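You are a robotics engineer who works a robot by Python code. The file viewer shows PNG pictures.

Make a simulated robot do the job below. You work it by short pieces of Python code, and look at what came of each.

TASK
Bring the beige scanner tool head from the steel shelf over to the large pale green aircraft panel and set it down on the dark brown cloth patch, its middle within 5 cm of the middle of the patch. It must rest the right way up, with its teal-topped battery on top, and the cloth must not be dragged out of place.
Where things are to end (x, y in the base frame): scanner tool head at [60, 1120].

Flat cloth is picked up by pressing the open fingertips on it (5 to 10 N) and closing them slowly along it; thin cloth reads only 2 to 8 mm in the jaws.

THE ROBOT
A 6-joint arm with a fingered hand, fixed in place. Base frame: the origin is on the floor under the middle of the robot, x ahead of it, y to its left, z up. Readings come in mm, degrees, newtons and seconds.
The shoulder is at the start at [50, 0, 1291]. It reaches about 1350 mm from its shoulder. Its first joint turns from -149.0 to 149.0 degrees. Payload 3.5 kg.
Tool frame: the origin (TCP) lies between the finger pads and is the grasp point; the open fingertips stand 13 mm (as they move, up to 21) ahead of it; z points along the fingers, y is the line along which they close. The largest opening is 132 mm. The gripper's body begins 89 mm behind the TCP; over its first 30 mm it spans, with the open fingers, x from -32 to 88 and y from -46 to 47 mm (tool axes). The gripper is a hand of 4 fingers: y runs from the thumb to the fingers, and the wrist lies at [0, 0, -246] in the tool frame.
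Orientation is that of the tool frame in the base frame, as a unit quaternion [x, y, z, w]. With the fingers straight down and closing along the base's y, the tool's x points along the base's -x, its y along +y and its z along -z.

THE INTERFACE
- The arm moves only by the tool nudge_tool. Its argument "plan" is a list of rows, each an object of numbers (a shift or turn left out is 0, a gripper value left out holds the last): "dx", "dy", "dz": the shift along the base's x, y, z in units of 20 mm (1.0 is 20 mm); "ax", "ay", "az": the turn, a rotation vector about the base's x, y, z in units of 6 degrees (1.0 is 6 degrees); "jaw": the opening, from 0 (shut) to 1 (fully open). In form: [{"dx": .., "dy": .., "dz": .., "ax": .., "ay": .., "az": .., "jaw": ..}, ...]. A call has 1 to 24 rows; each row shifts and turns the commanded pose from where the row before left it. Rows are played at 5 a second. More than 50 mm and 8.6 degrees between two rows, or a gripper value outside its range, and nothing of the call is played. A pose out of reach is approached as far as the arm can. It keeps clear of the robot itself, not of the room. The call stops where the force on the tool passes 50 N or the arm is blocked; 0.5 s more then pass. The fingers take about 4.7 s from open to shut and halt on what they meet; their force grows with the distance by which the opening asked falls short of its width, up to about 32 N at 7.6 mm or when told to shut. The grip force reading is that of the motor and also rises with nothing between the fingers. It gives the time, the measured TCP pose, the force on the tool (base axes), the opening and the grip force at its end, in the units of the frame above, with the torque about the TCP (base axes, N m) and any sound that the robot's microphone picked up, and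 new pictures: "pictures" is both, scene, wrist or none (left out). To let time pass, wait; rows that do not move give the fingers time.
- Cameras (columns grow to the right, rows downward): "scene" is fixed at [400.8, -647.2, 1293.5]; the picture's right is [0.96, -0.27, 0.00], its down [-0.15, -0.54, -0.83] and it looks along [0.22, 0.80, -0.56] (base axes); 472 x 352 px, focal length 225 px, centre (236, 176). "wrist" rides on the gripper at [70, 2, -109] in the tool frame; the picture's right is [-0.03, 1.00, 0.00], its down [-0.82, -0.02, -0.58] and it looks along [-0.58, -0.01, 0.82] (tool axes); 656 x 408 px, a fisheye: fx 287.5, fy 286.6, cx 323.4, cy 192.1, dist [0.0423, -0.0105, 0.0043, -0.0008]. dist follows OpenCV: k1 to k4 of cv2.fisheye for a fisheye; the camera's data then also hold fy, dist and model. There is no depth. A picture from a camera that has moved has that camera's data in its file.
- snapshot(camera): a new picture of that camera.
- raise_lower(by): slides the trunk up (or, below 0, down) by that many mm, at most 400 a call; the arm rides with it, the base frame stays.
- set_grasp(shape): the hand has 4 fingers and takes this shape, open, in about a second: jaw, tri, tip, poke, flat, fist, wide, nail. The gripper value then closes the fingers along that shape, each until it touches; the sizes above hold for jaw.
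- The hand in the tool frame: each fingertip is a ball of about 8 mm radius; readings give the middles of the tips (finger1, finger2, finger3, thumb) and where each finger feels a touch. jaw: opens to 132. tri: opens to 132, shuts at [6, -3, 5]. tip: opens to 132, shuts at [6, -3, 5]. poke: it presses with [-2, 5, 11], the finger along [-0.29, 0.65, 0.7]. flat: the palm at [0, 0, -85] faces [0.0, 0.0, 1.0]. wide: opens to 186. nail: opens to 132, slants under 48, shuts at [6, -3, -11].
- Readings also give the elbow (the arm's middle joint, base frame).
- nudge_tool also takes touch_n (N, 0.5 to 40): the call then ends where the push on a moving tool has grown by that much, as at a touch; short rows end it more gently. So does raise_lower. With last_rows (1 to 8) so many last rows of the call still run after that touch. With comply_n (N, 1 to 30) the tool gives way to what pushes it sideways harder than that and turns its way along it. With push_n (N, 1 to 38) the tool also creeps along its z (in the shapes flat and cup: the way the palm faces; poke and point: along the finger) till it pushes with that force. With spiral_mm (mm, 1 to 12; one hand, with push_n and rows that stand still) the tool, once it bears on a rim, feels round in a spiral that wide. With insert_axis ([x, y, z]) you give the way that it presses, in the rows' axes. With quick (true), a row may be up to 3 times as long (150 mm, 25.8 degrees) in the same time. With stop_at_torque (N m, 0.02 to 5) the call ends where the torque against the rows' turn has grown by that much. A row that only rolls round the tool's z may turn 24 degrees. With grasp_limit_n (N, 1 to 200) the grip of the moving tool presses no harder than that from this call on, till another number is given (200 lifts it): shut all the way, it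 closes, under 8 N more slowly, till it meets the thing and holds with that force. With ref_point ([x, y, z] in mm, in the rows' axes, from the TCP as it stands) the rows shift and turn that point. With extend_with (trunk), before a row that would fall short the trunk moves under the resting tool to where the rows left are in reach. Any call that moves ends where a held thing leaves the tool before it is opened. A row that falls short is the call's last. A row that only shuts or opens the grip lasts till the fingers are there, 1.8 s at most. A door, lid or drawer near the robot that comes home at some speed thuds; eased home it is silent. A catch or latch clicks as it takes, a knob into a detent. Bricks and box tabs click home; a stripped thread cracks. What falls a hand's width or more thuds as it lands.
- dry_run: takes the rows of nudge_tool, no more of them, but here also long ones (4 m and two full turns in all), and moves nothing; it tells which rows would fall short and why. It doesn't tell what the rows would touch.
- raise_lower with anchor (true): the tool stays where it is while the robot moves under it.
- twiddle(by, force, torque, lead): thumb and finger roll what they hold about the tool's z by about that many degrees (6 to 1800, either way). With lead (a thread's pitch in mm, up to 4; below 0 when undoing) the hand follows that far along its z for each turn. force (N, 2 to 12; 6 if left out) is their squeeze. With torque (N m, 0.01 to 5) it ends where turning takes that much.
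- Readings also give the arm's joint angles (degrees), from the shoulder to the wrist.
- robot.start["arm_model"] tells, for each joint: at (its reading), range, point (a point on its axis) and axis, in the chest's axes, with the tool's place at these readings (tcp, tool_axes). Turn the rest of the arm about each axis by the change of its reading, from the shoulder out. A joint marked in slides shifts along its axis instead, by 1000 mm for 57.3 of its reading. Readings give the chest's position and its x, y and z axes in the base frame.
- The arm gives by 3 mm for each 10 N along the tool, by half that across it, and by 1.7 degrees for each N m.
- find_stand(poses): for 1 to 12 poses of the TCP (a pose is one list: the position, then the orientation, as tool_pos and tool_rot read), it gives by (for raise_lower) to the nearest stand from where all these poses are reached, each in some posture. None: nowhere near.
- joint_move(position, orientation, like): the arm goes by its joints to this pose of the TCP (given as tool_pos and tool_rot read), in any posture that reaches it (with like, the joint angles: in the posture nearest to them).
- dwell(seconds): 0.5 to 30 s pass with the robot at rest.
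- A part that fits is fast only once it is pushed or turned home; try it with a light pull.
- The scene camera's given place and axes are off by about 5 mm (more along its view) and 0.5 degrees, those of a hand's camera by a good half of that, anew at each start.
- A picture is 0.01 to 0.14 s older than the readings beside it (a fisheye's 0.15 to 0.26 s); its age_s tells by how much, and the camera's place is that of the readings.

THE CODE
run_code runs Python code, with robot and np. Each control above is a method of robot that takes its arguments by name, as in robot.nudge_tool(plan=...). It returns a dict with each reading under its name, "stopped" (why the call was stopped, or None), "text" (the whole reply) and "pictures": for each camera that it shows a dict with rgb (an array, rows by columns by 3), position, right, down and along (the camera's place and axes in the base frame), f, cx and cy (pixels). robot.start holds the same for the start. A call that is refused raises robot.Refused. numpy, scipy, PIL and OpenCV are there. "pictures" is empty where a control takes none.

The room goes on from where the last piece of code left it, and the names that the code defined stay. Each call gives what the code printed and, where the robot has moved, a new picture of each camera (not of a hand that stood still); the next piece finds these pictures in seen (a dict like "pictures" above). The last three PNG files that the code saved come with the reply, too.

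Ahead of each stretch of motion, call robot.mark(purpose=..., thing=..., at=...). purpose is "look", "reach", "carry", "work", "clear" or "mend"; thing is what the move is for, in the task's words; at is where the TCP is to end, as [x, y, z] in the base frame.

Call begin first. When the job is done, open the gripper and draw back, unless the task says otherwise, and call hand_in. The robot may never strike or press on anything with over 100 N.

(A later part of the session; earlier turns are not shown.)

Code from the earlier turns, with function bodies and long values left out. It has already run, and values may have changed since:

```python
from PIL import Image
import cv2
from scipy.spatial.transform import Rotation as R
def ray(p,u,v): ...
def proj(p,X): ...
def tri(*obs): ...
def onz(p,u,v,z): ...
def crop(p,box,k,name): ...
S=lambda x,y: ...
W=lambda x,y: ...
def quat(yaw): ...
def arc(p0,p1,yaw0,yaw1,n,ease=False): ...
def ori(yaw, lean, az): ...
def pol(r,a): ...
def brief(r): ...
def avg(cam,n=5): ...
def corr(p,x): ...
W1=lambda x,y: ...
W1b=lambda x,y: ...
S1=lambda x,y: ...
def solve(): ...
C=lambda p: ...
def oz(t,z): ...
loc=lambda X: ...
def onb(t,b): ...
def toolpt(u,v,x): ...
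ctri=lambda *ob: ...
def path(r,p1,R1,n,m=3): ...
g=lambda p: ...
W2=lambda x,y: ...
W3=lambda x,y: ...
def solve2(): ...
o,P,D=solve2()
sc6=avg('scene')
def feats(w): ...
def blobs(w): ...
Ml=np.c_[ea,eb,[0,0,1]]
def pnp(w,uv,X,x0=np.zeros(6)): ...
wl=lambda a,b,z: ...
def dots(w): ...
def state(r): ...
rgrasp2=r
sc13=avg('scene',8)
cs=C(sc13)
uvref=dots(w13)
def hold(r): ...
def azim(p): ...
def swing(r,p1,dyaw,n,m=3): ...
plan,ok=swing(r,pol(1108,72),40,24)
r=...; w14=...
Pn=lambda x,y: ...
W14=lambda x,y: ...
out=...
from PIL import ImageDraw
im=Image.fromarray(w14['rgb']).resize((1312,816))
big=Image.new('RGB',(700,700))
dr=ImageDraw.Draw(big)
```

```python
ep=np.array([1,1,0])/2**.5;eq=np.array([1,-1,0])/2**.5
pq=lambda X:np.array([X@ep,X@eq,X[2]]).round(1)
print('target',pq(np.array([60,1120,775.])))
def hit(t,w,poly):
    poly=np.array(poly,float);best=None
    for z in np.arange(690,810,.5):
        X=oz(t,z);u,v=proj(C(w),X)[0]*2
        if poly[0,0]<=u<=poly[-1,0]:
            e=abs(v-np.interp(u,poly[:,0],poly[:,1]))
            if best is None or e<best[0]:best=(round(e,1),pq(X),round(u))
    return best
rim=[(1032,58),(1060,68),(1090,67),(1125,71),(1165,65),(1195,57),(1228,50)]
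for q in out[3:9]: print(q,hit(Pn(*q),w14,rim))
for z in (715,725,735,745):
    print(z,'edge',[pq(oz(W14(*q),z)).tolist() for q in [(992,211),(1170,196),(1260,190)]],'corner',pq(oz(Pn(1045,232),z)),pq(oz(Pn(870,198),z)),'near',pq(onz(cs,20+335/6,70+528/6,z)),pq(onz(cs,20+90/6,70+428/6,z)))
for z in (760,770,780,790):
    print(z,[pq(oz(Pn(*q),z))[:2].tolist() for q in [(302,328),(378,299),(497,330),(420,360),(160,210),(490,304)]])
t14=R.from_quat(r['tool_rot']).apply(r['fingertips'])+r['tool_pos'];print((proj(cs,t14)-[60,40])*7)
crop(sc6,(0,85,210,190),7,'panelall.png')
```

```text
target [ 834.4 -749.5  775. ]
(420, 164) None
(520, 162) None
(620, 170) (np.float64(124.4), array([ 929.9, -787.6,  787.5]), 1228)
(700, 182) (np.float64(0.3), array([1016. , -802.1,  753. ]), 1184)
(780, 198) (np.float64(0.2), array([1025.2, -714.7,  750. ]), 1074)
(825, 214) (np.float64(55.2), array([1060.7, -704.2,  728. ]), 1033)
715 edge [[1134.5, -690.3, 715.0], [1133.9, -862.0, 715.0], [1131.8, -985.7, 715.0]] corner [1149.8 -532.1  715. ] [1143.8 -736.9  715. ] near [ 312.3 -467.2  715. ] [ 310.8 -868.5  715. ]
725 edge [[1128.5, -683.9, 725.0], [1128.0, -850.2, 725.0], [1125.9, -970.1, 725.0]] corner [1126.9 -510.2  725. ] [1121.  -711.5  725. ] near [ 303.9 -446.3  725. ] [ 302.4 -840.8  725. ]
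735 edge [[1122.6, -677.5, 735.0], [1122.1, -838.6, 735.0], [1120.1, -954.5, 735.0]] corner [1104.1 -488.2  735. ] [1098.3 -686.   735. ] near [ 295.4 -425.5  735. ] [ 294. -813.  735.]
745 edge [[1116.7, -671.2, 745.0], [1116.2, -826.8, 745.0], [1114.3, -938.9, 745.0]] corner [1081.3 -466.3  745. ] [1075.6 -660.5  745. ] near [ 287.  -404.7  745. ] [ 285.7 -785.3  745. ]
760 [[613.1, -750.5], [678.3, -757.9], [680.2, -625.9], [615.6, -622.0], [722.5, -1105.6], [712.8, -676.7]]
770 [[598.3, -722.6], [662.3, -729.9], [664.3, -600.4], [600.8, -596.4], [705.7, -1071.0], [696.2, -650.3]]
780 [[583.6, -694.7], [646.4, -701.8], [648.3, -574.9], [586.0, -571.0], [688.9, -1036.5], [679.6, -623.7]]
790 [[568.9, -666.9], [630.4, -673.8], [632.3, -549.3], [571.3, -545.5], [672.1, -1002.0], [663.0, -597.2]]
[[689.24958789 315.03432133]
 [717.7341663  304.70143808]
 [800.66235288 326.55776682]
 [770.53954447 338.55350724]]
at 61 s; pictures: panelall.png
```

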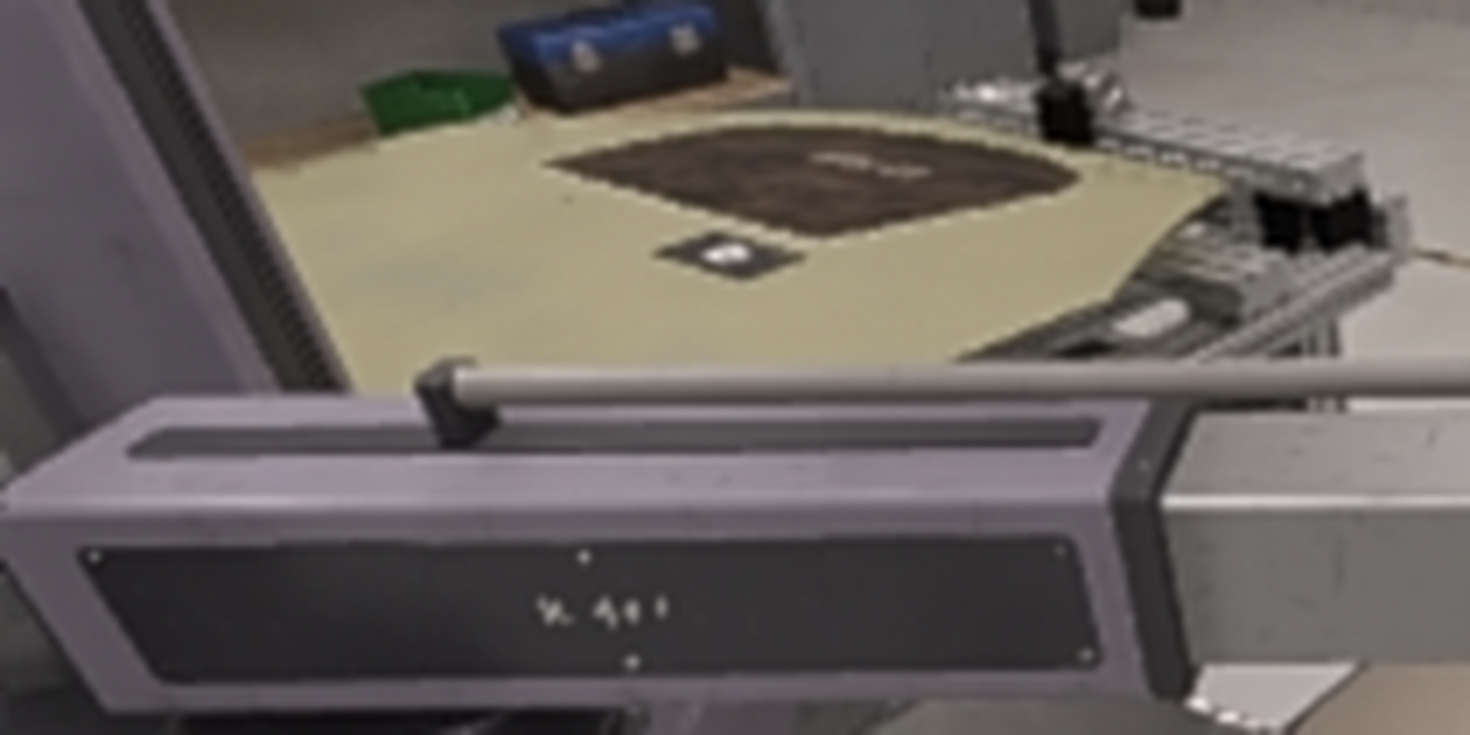

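```python
surf=lambda p:784-(p-717)**2/(2*1390)
def onsurf(t):
    oo,d=ray(C(t[0]),t[1],t[2]);T_=np.arange(100,2600,1.);X=oo+T_[:,None]*d;h=X[:,2]-surf(X@ep)
    i=np.argmax(h<0) if (h<0).any() else np.argmin(h);return X[i]
Q=np.array([onsurf(Pn(*q)) for q in out]);print([pq(x)[:2].round().tolist() for x in Q])
m=cv2.moments(Q[:,:2].astype(np.float32));cen=np.array([m['m10']/m['m00'],m['m01']/m['m00'],779]);print('centroid',cen,pq(cen))
Robj=R.from_quat(rgrasp2['tool_rot'])   # tool orientation while the scanner lay flat, heading -45.3
Rp=R.from_rotvec(-eq*np.radians(4.8))*R.from_euler('z',92,degrees=True)*Robj
print(Rp.apply([0,0,1]))
tgt=np.array([54,1120])
plan=path(r,tgt,Rp,14,3);d=robot.dry_run(plan=plan)['text'];print(d,max(np.hypot(q['dx'],q['dy'])*20 for q in plan))
if d.startswith('every') and np.linalg.norm(cen[:2]-[60,1120])<60:
    robot.mark(purpose='carry',thing='scanner tool head',at=[54,1120,850])
    r=robot.nudge_tool(plan=plan);hold(r);print(r['joint angles'])
    w15=avg('wrist');sc15=avg('scene');r15=r
    crop(w15,(0,0,656,408),2,'w15.png');crop(sc15,(60,40,240,160),7,'s15.png')
```

```text
[[683.0, -1025.0], [750.0, -1013.0], [814.0, -1006.0], [886.0, -991.0], [954.0, -955.0], [1001.0, -885.0], [1021.0, -809.0], [1026.0, -716.0], [1003.0, -636.0], [969.0, -571.0], [908.0, -544.0], [806.0, -553.0], [735.0, -574.0], [686.0, -598.0], [676.0, -628.0], [678.0, -721.0], [679.0, -840.0], [681.0, -930.0]]
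centroid [  44.11023175 1142.42433804  779.        ] [ 839.  -776.6  779. ]
[ 0.02522669  0.05224218 -0.99831577]
every row is in reach
fingertips at the last pose, as now bent (base frame): [[-7.0, 1151.0, 930.0], [18.0, 1177.0, 932.0], [113.0, 1088.0, 928.0], [88.0, 1061.0, 926.0]] 31.555536475564182
64.2 None [50.8, 1120.3, 936.4] [-0.395, 0.918, 0.02, 0.021] [0.3, -0.3, -20.1] [-0.01, -0.03, -0.06] 117.0 slip px 1.9 [-845.0, 125.0]
[-90.2, 0.0, 17.8, 18.0, -1.3, -86.9, -46.3]
at 64 s; pictures: scene, wrist, w15.png, s15.png
```

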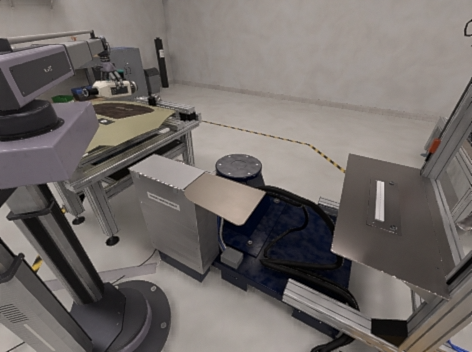

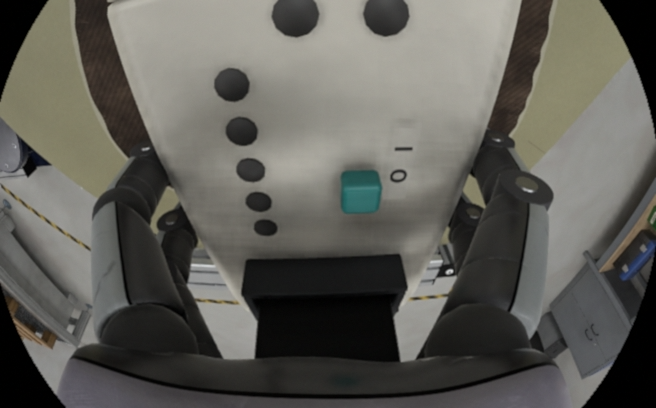

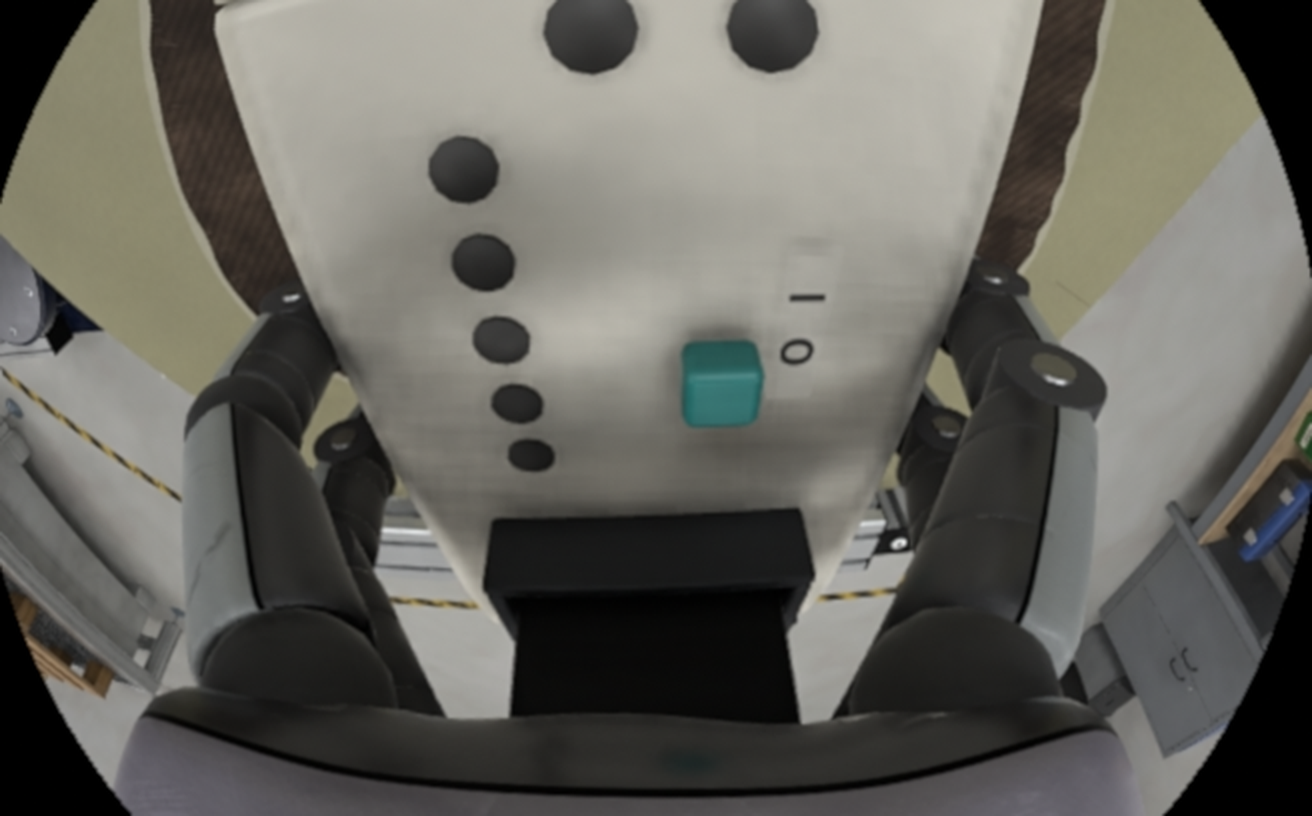

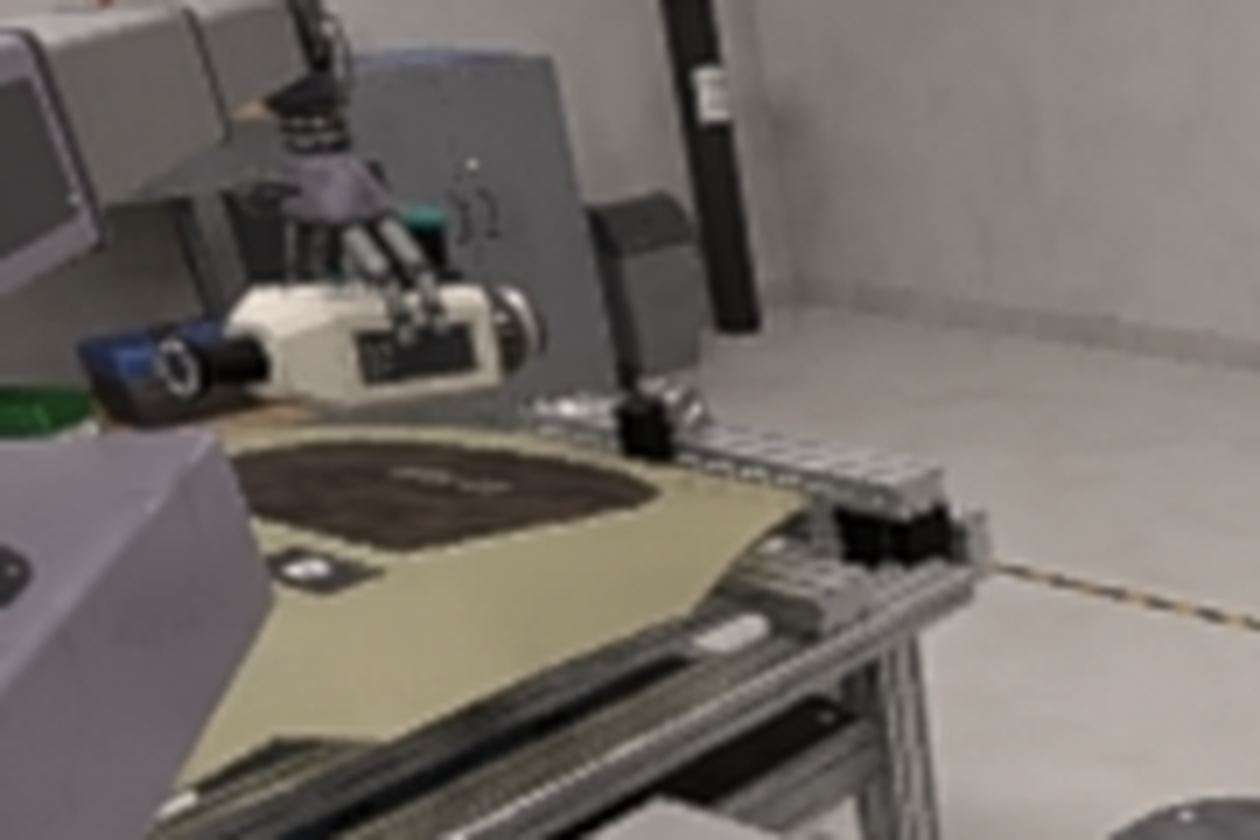

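```python
def hitv(t,w,poly):
    poly=np.array(poly,float);best=None
    for z in np.arange(730,820,.5):
        X=oz(t,z);u,v=proj(C(w),X)[0]*2
        if poly[0,1]<=v<=poly[-1,1]:
            e=abs(u-np.interp(v,poly[:,1],poly[:,0]))
            if best is None or e<best[0]:best=(round(float(e),1),pq(X),round(v))
    return best
Lr=[(150,0),(152,60),(163,120),(182,185),(208,240),(230,285),(258,315)]
Rr=[(1106,0),(1096,60),(1080,120),(1064,160),(1050,215),(1026,265)]
for q in [(850,230),(815,245),(760,257),(700,268),(650,279)]: print(q,hitv(Pn(*q),w15,Lr))
for q in [(250,190),(330,175),(420,164),(520,162)]: print(q,hitv(Pn(*q),w15,Rr))
print([pq(onsurf((w15,u/2,v/2))).round().tolist() for u,v in Lr+Rr])
print(pq(np.array(r['tool_pos'])))
up=(R.from_quat(r['tool_rot'])*Robj.inv()).apply([0,0,1]);print(np.degrees([up@ep,up@eq]))
```

```text
(850, 230) (93.5, array([ 886.6, -476.8,  799.5]), 314)
(815, 245) (0.5, array([ 891.8, -524.8,  778.5]), 298)
(760, 257) (0.6, array([ 834.9, -519.9,  786.5]), 217)
(700, 268) (1.1, array([ 783.1, -522.7,  793. ]), 130)
(650, 279) (0.6, array([ 744.1, -528.6,  795.5]), 55)
(250, 190) (0.4, array([ 731.2, -977. ,  794. ]), 14)
(330, 175) (0.2, array([ 799.7, -979.8,  788. ]), 142)
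(420, 164) (6.4, array([ 877.8, -978.8,  777.5]), 264)
(520, 162) (231.0, array([ 872.5, -832.3,  802. ]), 265)
[[716.0, -524.0, 783.0], [746.0, -517.0, 783.0], [779.0, -513.0, 782.0], [817.0, -511.0, 780.0], [853.0, -514.0, 777.0], [885.0, -515.0, 774.0], [909.0, -525.0, 770.0], [722.0, -987.0, 783.0], [754.0, -988.0, 783.0], [788.0, -988.0, 782.0], [812.0, -985.0, 781.0], [845.0, -989.0, 778.0], [880.0, -986.0, 774.0]]
[ 828.1 -756.3  936.4]
[4.8568544  0.19564679]
at 64 s; pictures: none, as the robot has not moved
```

```python
robot.mark(purpose='carry',thing='scanner tool head',at=[51,1120,857])
r=robot.raise_lower(by=-95,touch_n=15);print(r['text']);hold(r)
print(np.array(r['wrist_torque'])@eq,np.array(r['wrist_torque'])@ep)
sc16=avg('scene');crop(sc16,(60,40,240,160),7,'s16.png')
```

```text
t: 69.8
tool_pos: [52.3, 1121.4, 860.3]
tool_rot: [-0.394, 0.919, 0.021, 0.02]
contact_force: [0.0, -0.4, -20.4]
wrist_torque: [-0.01, -0.01, 0.0]
grip_width: 116.9
gripper_force: 31.8
shape: jaw
fingertips: [[18.0, 66.0, 4.8], [-17.2, 66.1, 5.5], [-17.2, -65.4, 6.0], [19.3, -64.6, 5.9]]
touch: [[18.2, 62.5, 3.5], [-18.1, 62.1, 2.2], [-18.6, -59.5, 6.3], [18.2, -60.3, 2.9]]
joint angles: [-90.2, 0.0, 17.8, 18.0, -1.2, -86.7, -46.3]
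elbow: [47.5, 1004.6, 1109.2]
trunk travel left (down, up): [-769.0, 201.0]
chest position: [-0.8, 2.0, 1109.7]
chest axes: [[1.0, 0.0, -0.0001], [0.0, 1.0, -0.0022], [0.0001, 0.0022, 1.0]]
stopped: the force on the tool changed by as much as was asked; the commanded pose is now the measured one
69.8 the force on the tool changed by as much as was asked; the commanded pose is now the measured one [52.3, 1121.4, 860.3] [-0.394, 0.919, 0.021, 0.02] [0.0, -0.4, -20.4] [-0.01, -0.01, 0.0] 116.9 slip px 2.2 [-769.0, 201.0]
2.8597404607974847e-19 -0.014142135623730949
at 70 s; pictures: scene, wrist, s16.png
```

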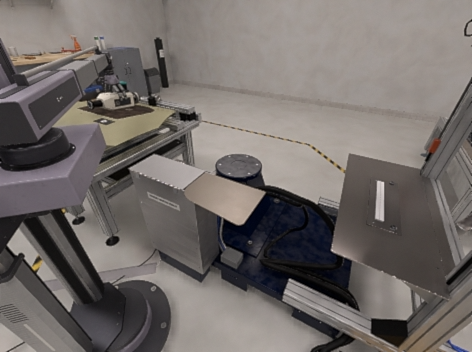

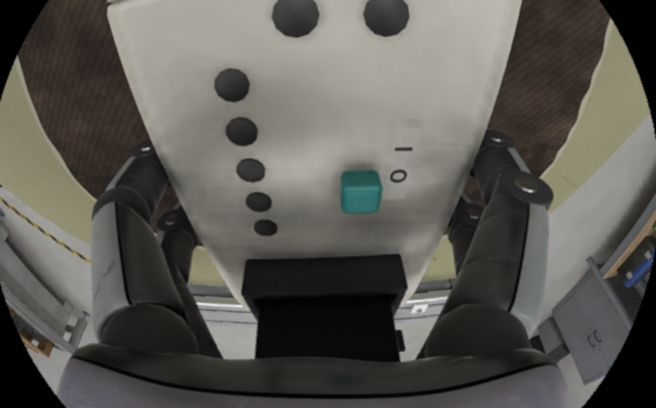

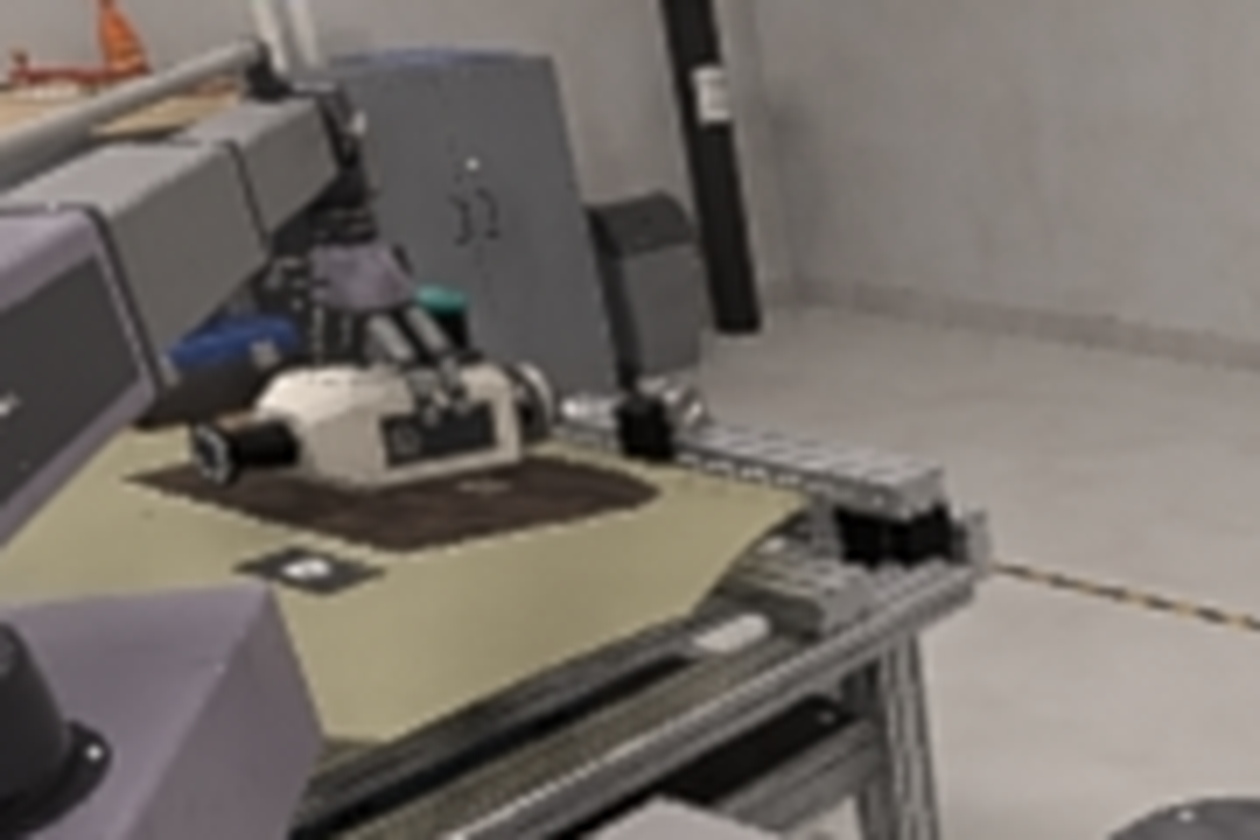

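```python
r=robot.raise_lower(by=-4);hold(r)
print('torque q,p',np.array(r['wrist_torque'])@eq,np.array(r['wrist_torque'])@ep)
```

```text
70.8 None [51.8, 1118.9, 858.0] [-0.395, 0.918, 0.023, 0.02] [0.5, 2.1, -11.3] [-0.02, 0.03, -0.01] 116.5 slip px 2.1 [-765.0, 205.0]
torque q,p -0.03535533905932737 0.0070710678118654745
at 71 s; pictures: scene, wrist
```

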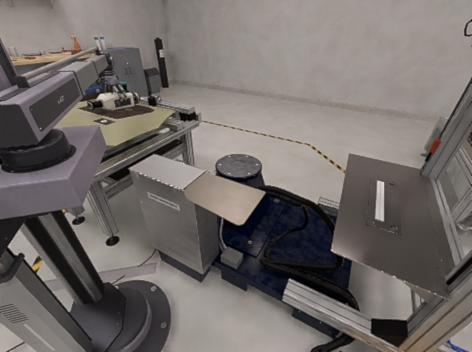

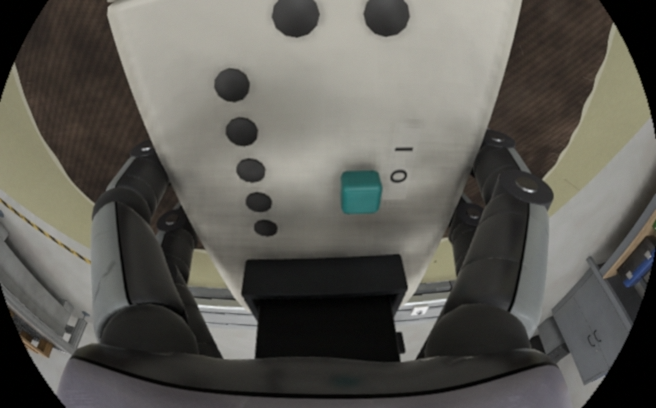

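```python
r=robot.raise_lower(by=-2);hold(r)
if r['contact_force'][2]>-9:
    robot.mark(purpose='clear',thing='scanner tool head',at=[51,1119,1030])
    r=robot.nudge_tool(plan=[dict(jaw=1.0),dict(),dict()]);print(r['text']);hold(r)
    print(dots(avg('wrist',3)).tolist(),uvref.tolist())
```

```text
71.8 None [52.1, 1118.7, 857.6] [-0.395, 0.918, 0.023, 0.02] [-0.1, 3.9, 2.7] [-0.04, 0.03, -0.02] 116.5 slip px 2.6 [-763.0, 207.0]
t: 74.3
tool_pos: [51.8, 1118.8, 857.5]
tool_rot: [-0.394, 0.918, 0.023, 0.02]
contact_force: [-1.3, 0.8, 0.2]
mean force: [0.2, 0.64, -2.33]
wrist_torque: [0.05, 0.07, -0.04]
grip_width: 132.0
gripper_force: 0.0
shape: jaw
fingertips: [[18.0, 75.2, 4.6], [-17.1, 74.0, 5.1], [-17.5, -74.0, 6.1], [18.5, -75.4, 6.0]]
touch: [[18.8, 61.5, -17.7], -, -, -]
joint angles: [-90.2, 0.0, 17.8, 18.0, -1.1, -86.7, -46.3]
elbow: [45.8, 1008.1, 1104.2]
joints allow a turn about the tool's z of: [210.0, -120.0]
trunk travel left (down, up): [-769.0, 201.0]
chest position: [-0.3, -0.2, 1103.7]
chest axes: [[1.0, 0.0, 0.0001], [0.0, 1.0, 0.0], [-0.0001, 0.0, 1.0]]
74.3 None [51.8, 1118.8, 857.5] [-0.394, 0.918, 0.023, 0.02] [-1.3, 0.8, 0.2] [0.05, 0.07, -0.04] 132.0 slip px 7.8 [-769.0, 201.0]
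[[297.3, 21.4], [387.8, 20.9], [233.8, 91.0], [243.4, 136.8], [252.3, 174.9], [260.2, 206.1], [267.1, 231.0]] [[294.4, 16.1], [385.1, 15.7], [231.1, 83.2], [240.7, 130.3], [249.8, 169.5], [257.6, 201.6], [264.8, 227.9]]
at 74 s; pictures: scene, wrist
```

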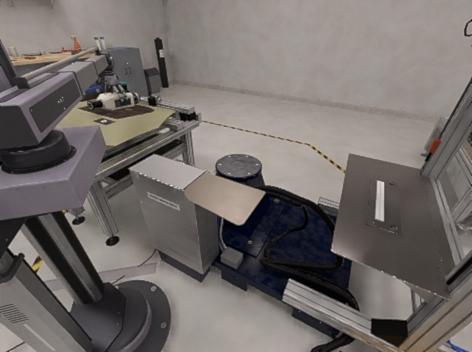

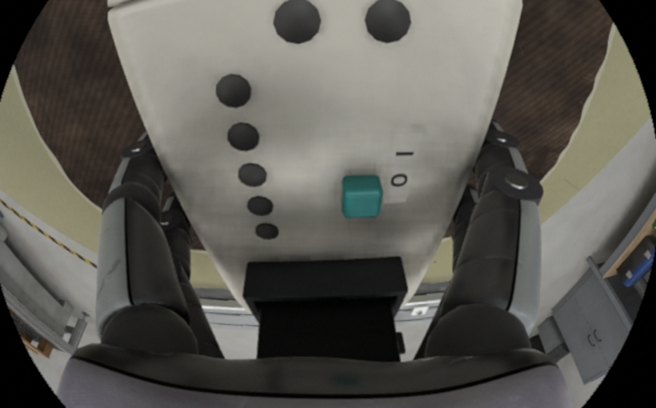

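```python
r=robot.raise_lower(by=185);print(r['text'])
r=robot.dwell(seconds=0.6);wa=avg('wrist')
r=robot.dwell(seconds=2.0);wb=avg('wrist');sc17=avg('scene',8)
print(cv2.phaseCorrelate(g(wa)[0:220,240:400],g(wb)[0:220,240:400]),r['contact_force'])
crop(wb,(0,0,656,408),2,'w17.png');crop(sc17,(60,85,210,150),9,'s17.png')
```

```text
t: 77.0
tool_pos: [51.9, 1119.0, 1042.0]
tool_rot: [-0.394, 0.918, 0.023, 0.022]
contact_force: [-0.5, 0.1, 0.4]
wrist_torque: [-0.02, 0.03, 0.02]
grip_width: 132.0
gripper_force: 0.1
shape: jaw
fingertips: [[17.8, 73.8, 6.0], [-17.1, 74.0, 5.1], [-17.5, -74.0, 6.1], [19.3, -74.2, 5.5]]
joint angles: [-90.2, 0.0, 17.8, 18.0, -1.2, -86.7, -46.3]
elbow: [47.0, 1005.0, 1288.1]
trunk travel left (down, up): [-954.0, 16.0]
chest position: [-0.2, 0.1, 1288.0]
chest axes: [[1.0, 0.0, 0.0], [0.0, 1.0, 0.0001], [0.0, -0.0001, 1.0]]
((0.023212910509087692, 0.47433904969459206), 0.998899777730306) [0.1, -0.7, -0.5]
at 80 s; pictures: scene, wrist, w17.png, s17.png
```

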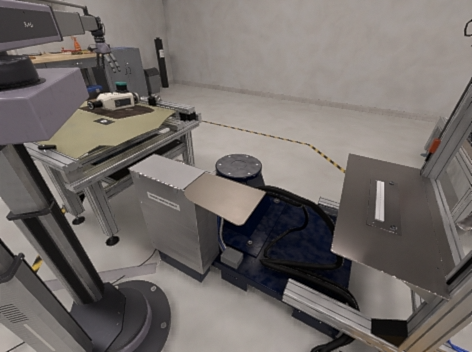

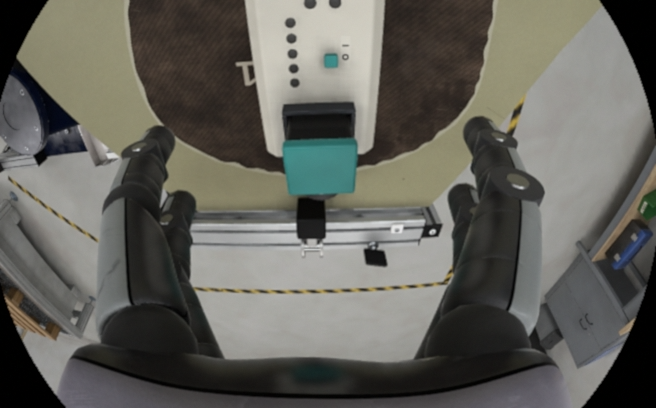

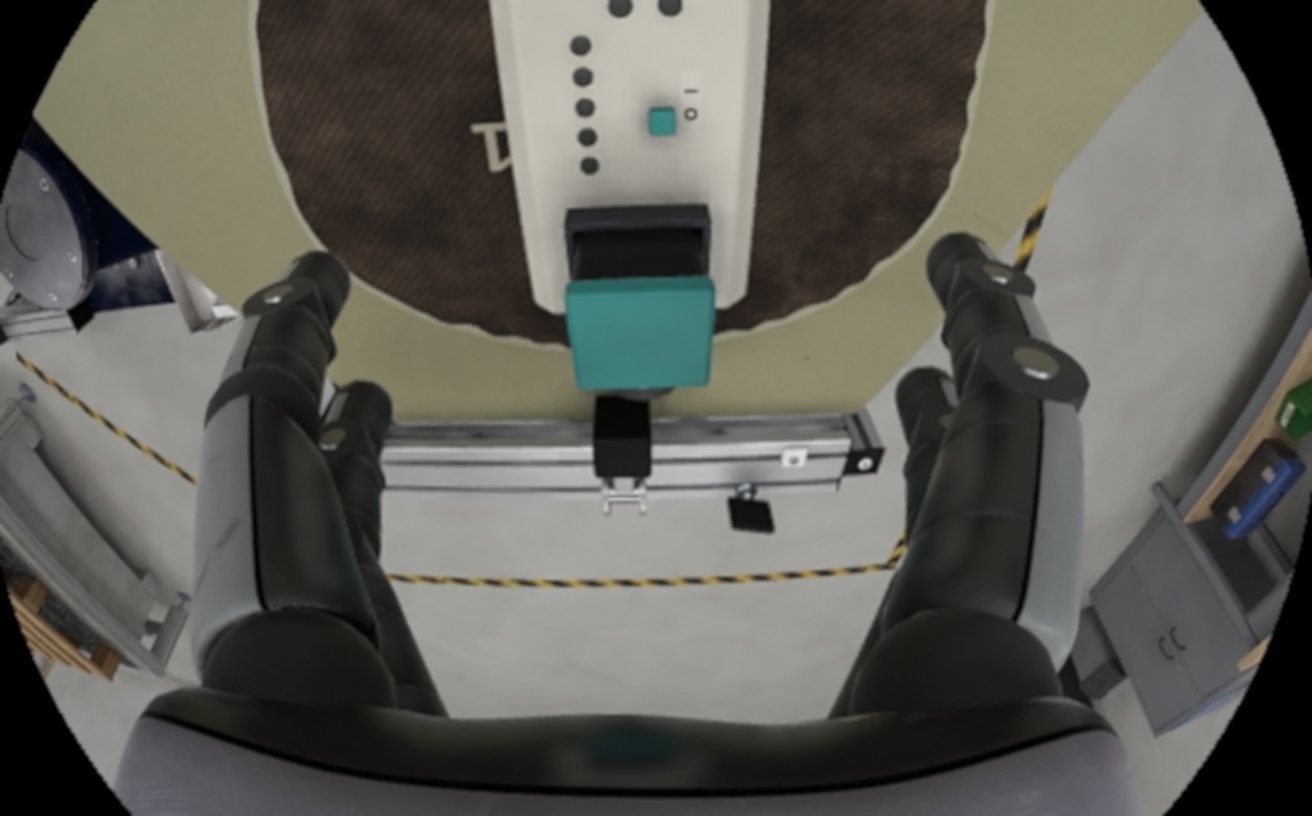

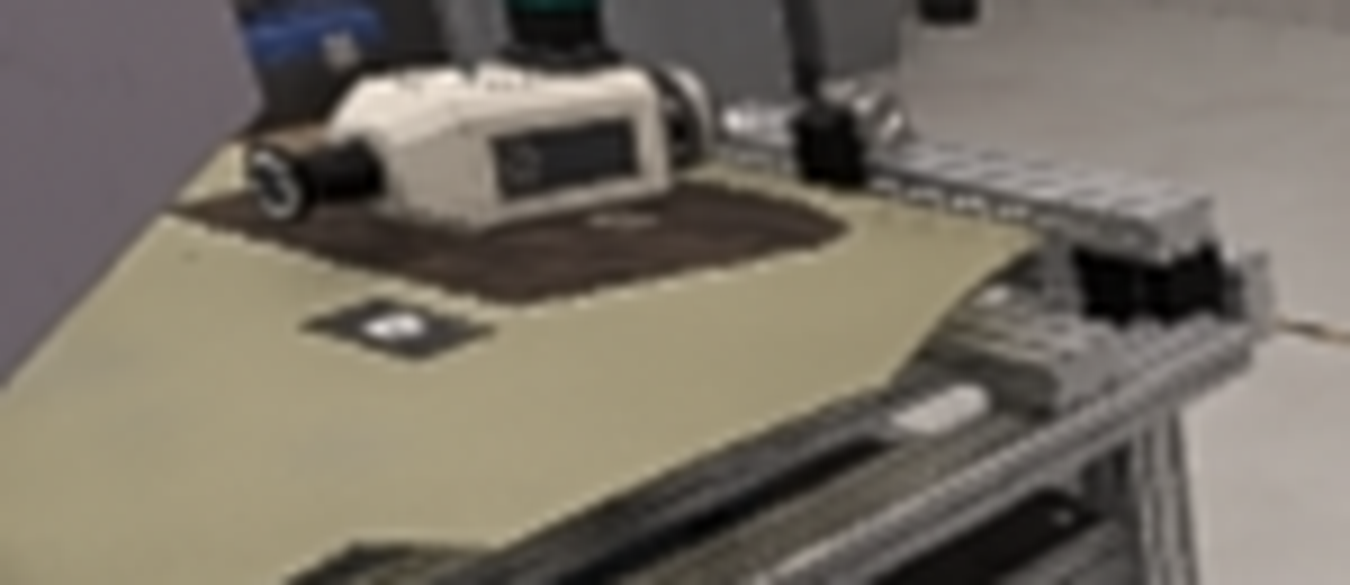

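```python
print('self',cv2.phaseCorrelate(g(wa)[0:220,240:400],g(wa)[0:220,240:400]),'a-b',cv2.phaseCorrelate(g(wa)[0:200,240:400],g(wb)[0:200,240:400]))
print('cloth',cv2.phaseCorrelate(g(sc13)[111:127,84:164],g(sc17)[111:127,84:164]))
names=['l1','l2','l3','l4','l5','t3','t4','rL','rR']
uv=np.array([(581,45),(583,76),(585,107),(587,137),(589,165),(579,389),(709,386),(535,300),(746,294)])/2
X=np.array([P[n] for n in names]);x,T,e=pnp(wb,uv,X,np.array([-1012,1384,165,0,0,1.6]))
mid=T(wl(133,32.6,670));print(mid.round(),np.linalg.norm(mid[:2]-[60,1120]).round(),'tilt',np.degrees(np.arccos(R.from_rotvec(x[3:]).apply([0,0,1])[2])).round(1),e)
```

```text
self ((0.0, 0.4999999999999858), 1.0000000000045008) a-b ((0.015702169782471742, -0.009008594403155712), 1.0004449532032014)
cloth ((-0.0625371068696623, 0.0750094175742797), 1.0019577264785766)
[  44. 1115.  838.] 17.0 tilt 6.5 0.5416423247299349
at 80 s; pictures: none, as the robot has not moved
```

Request:
hand_in()

```text
Handed in.
```

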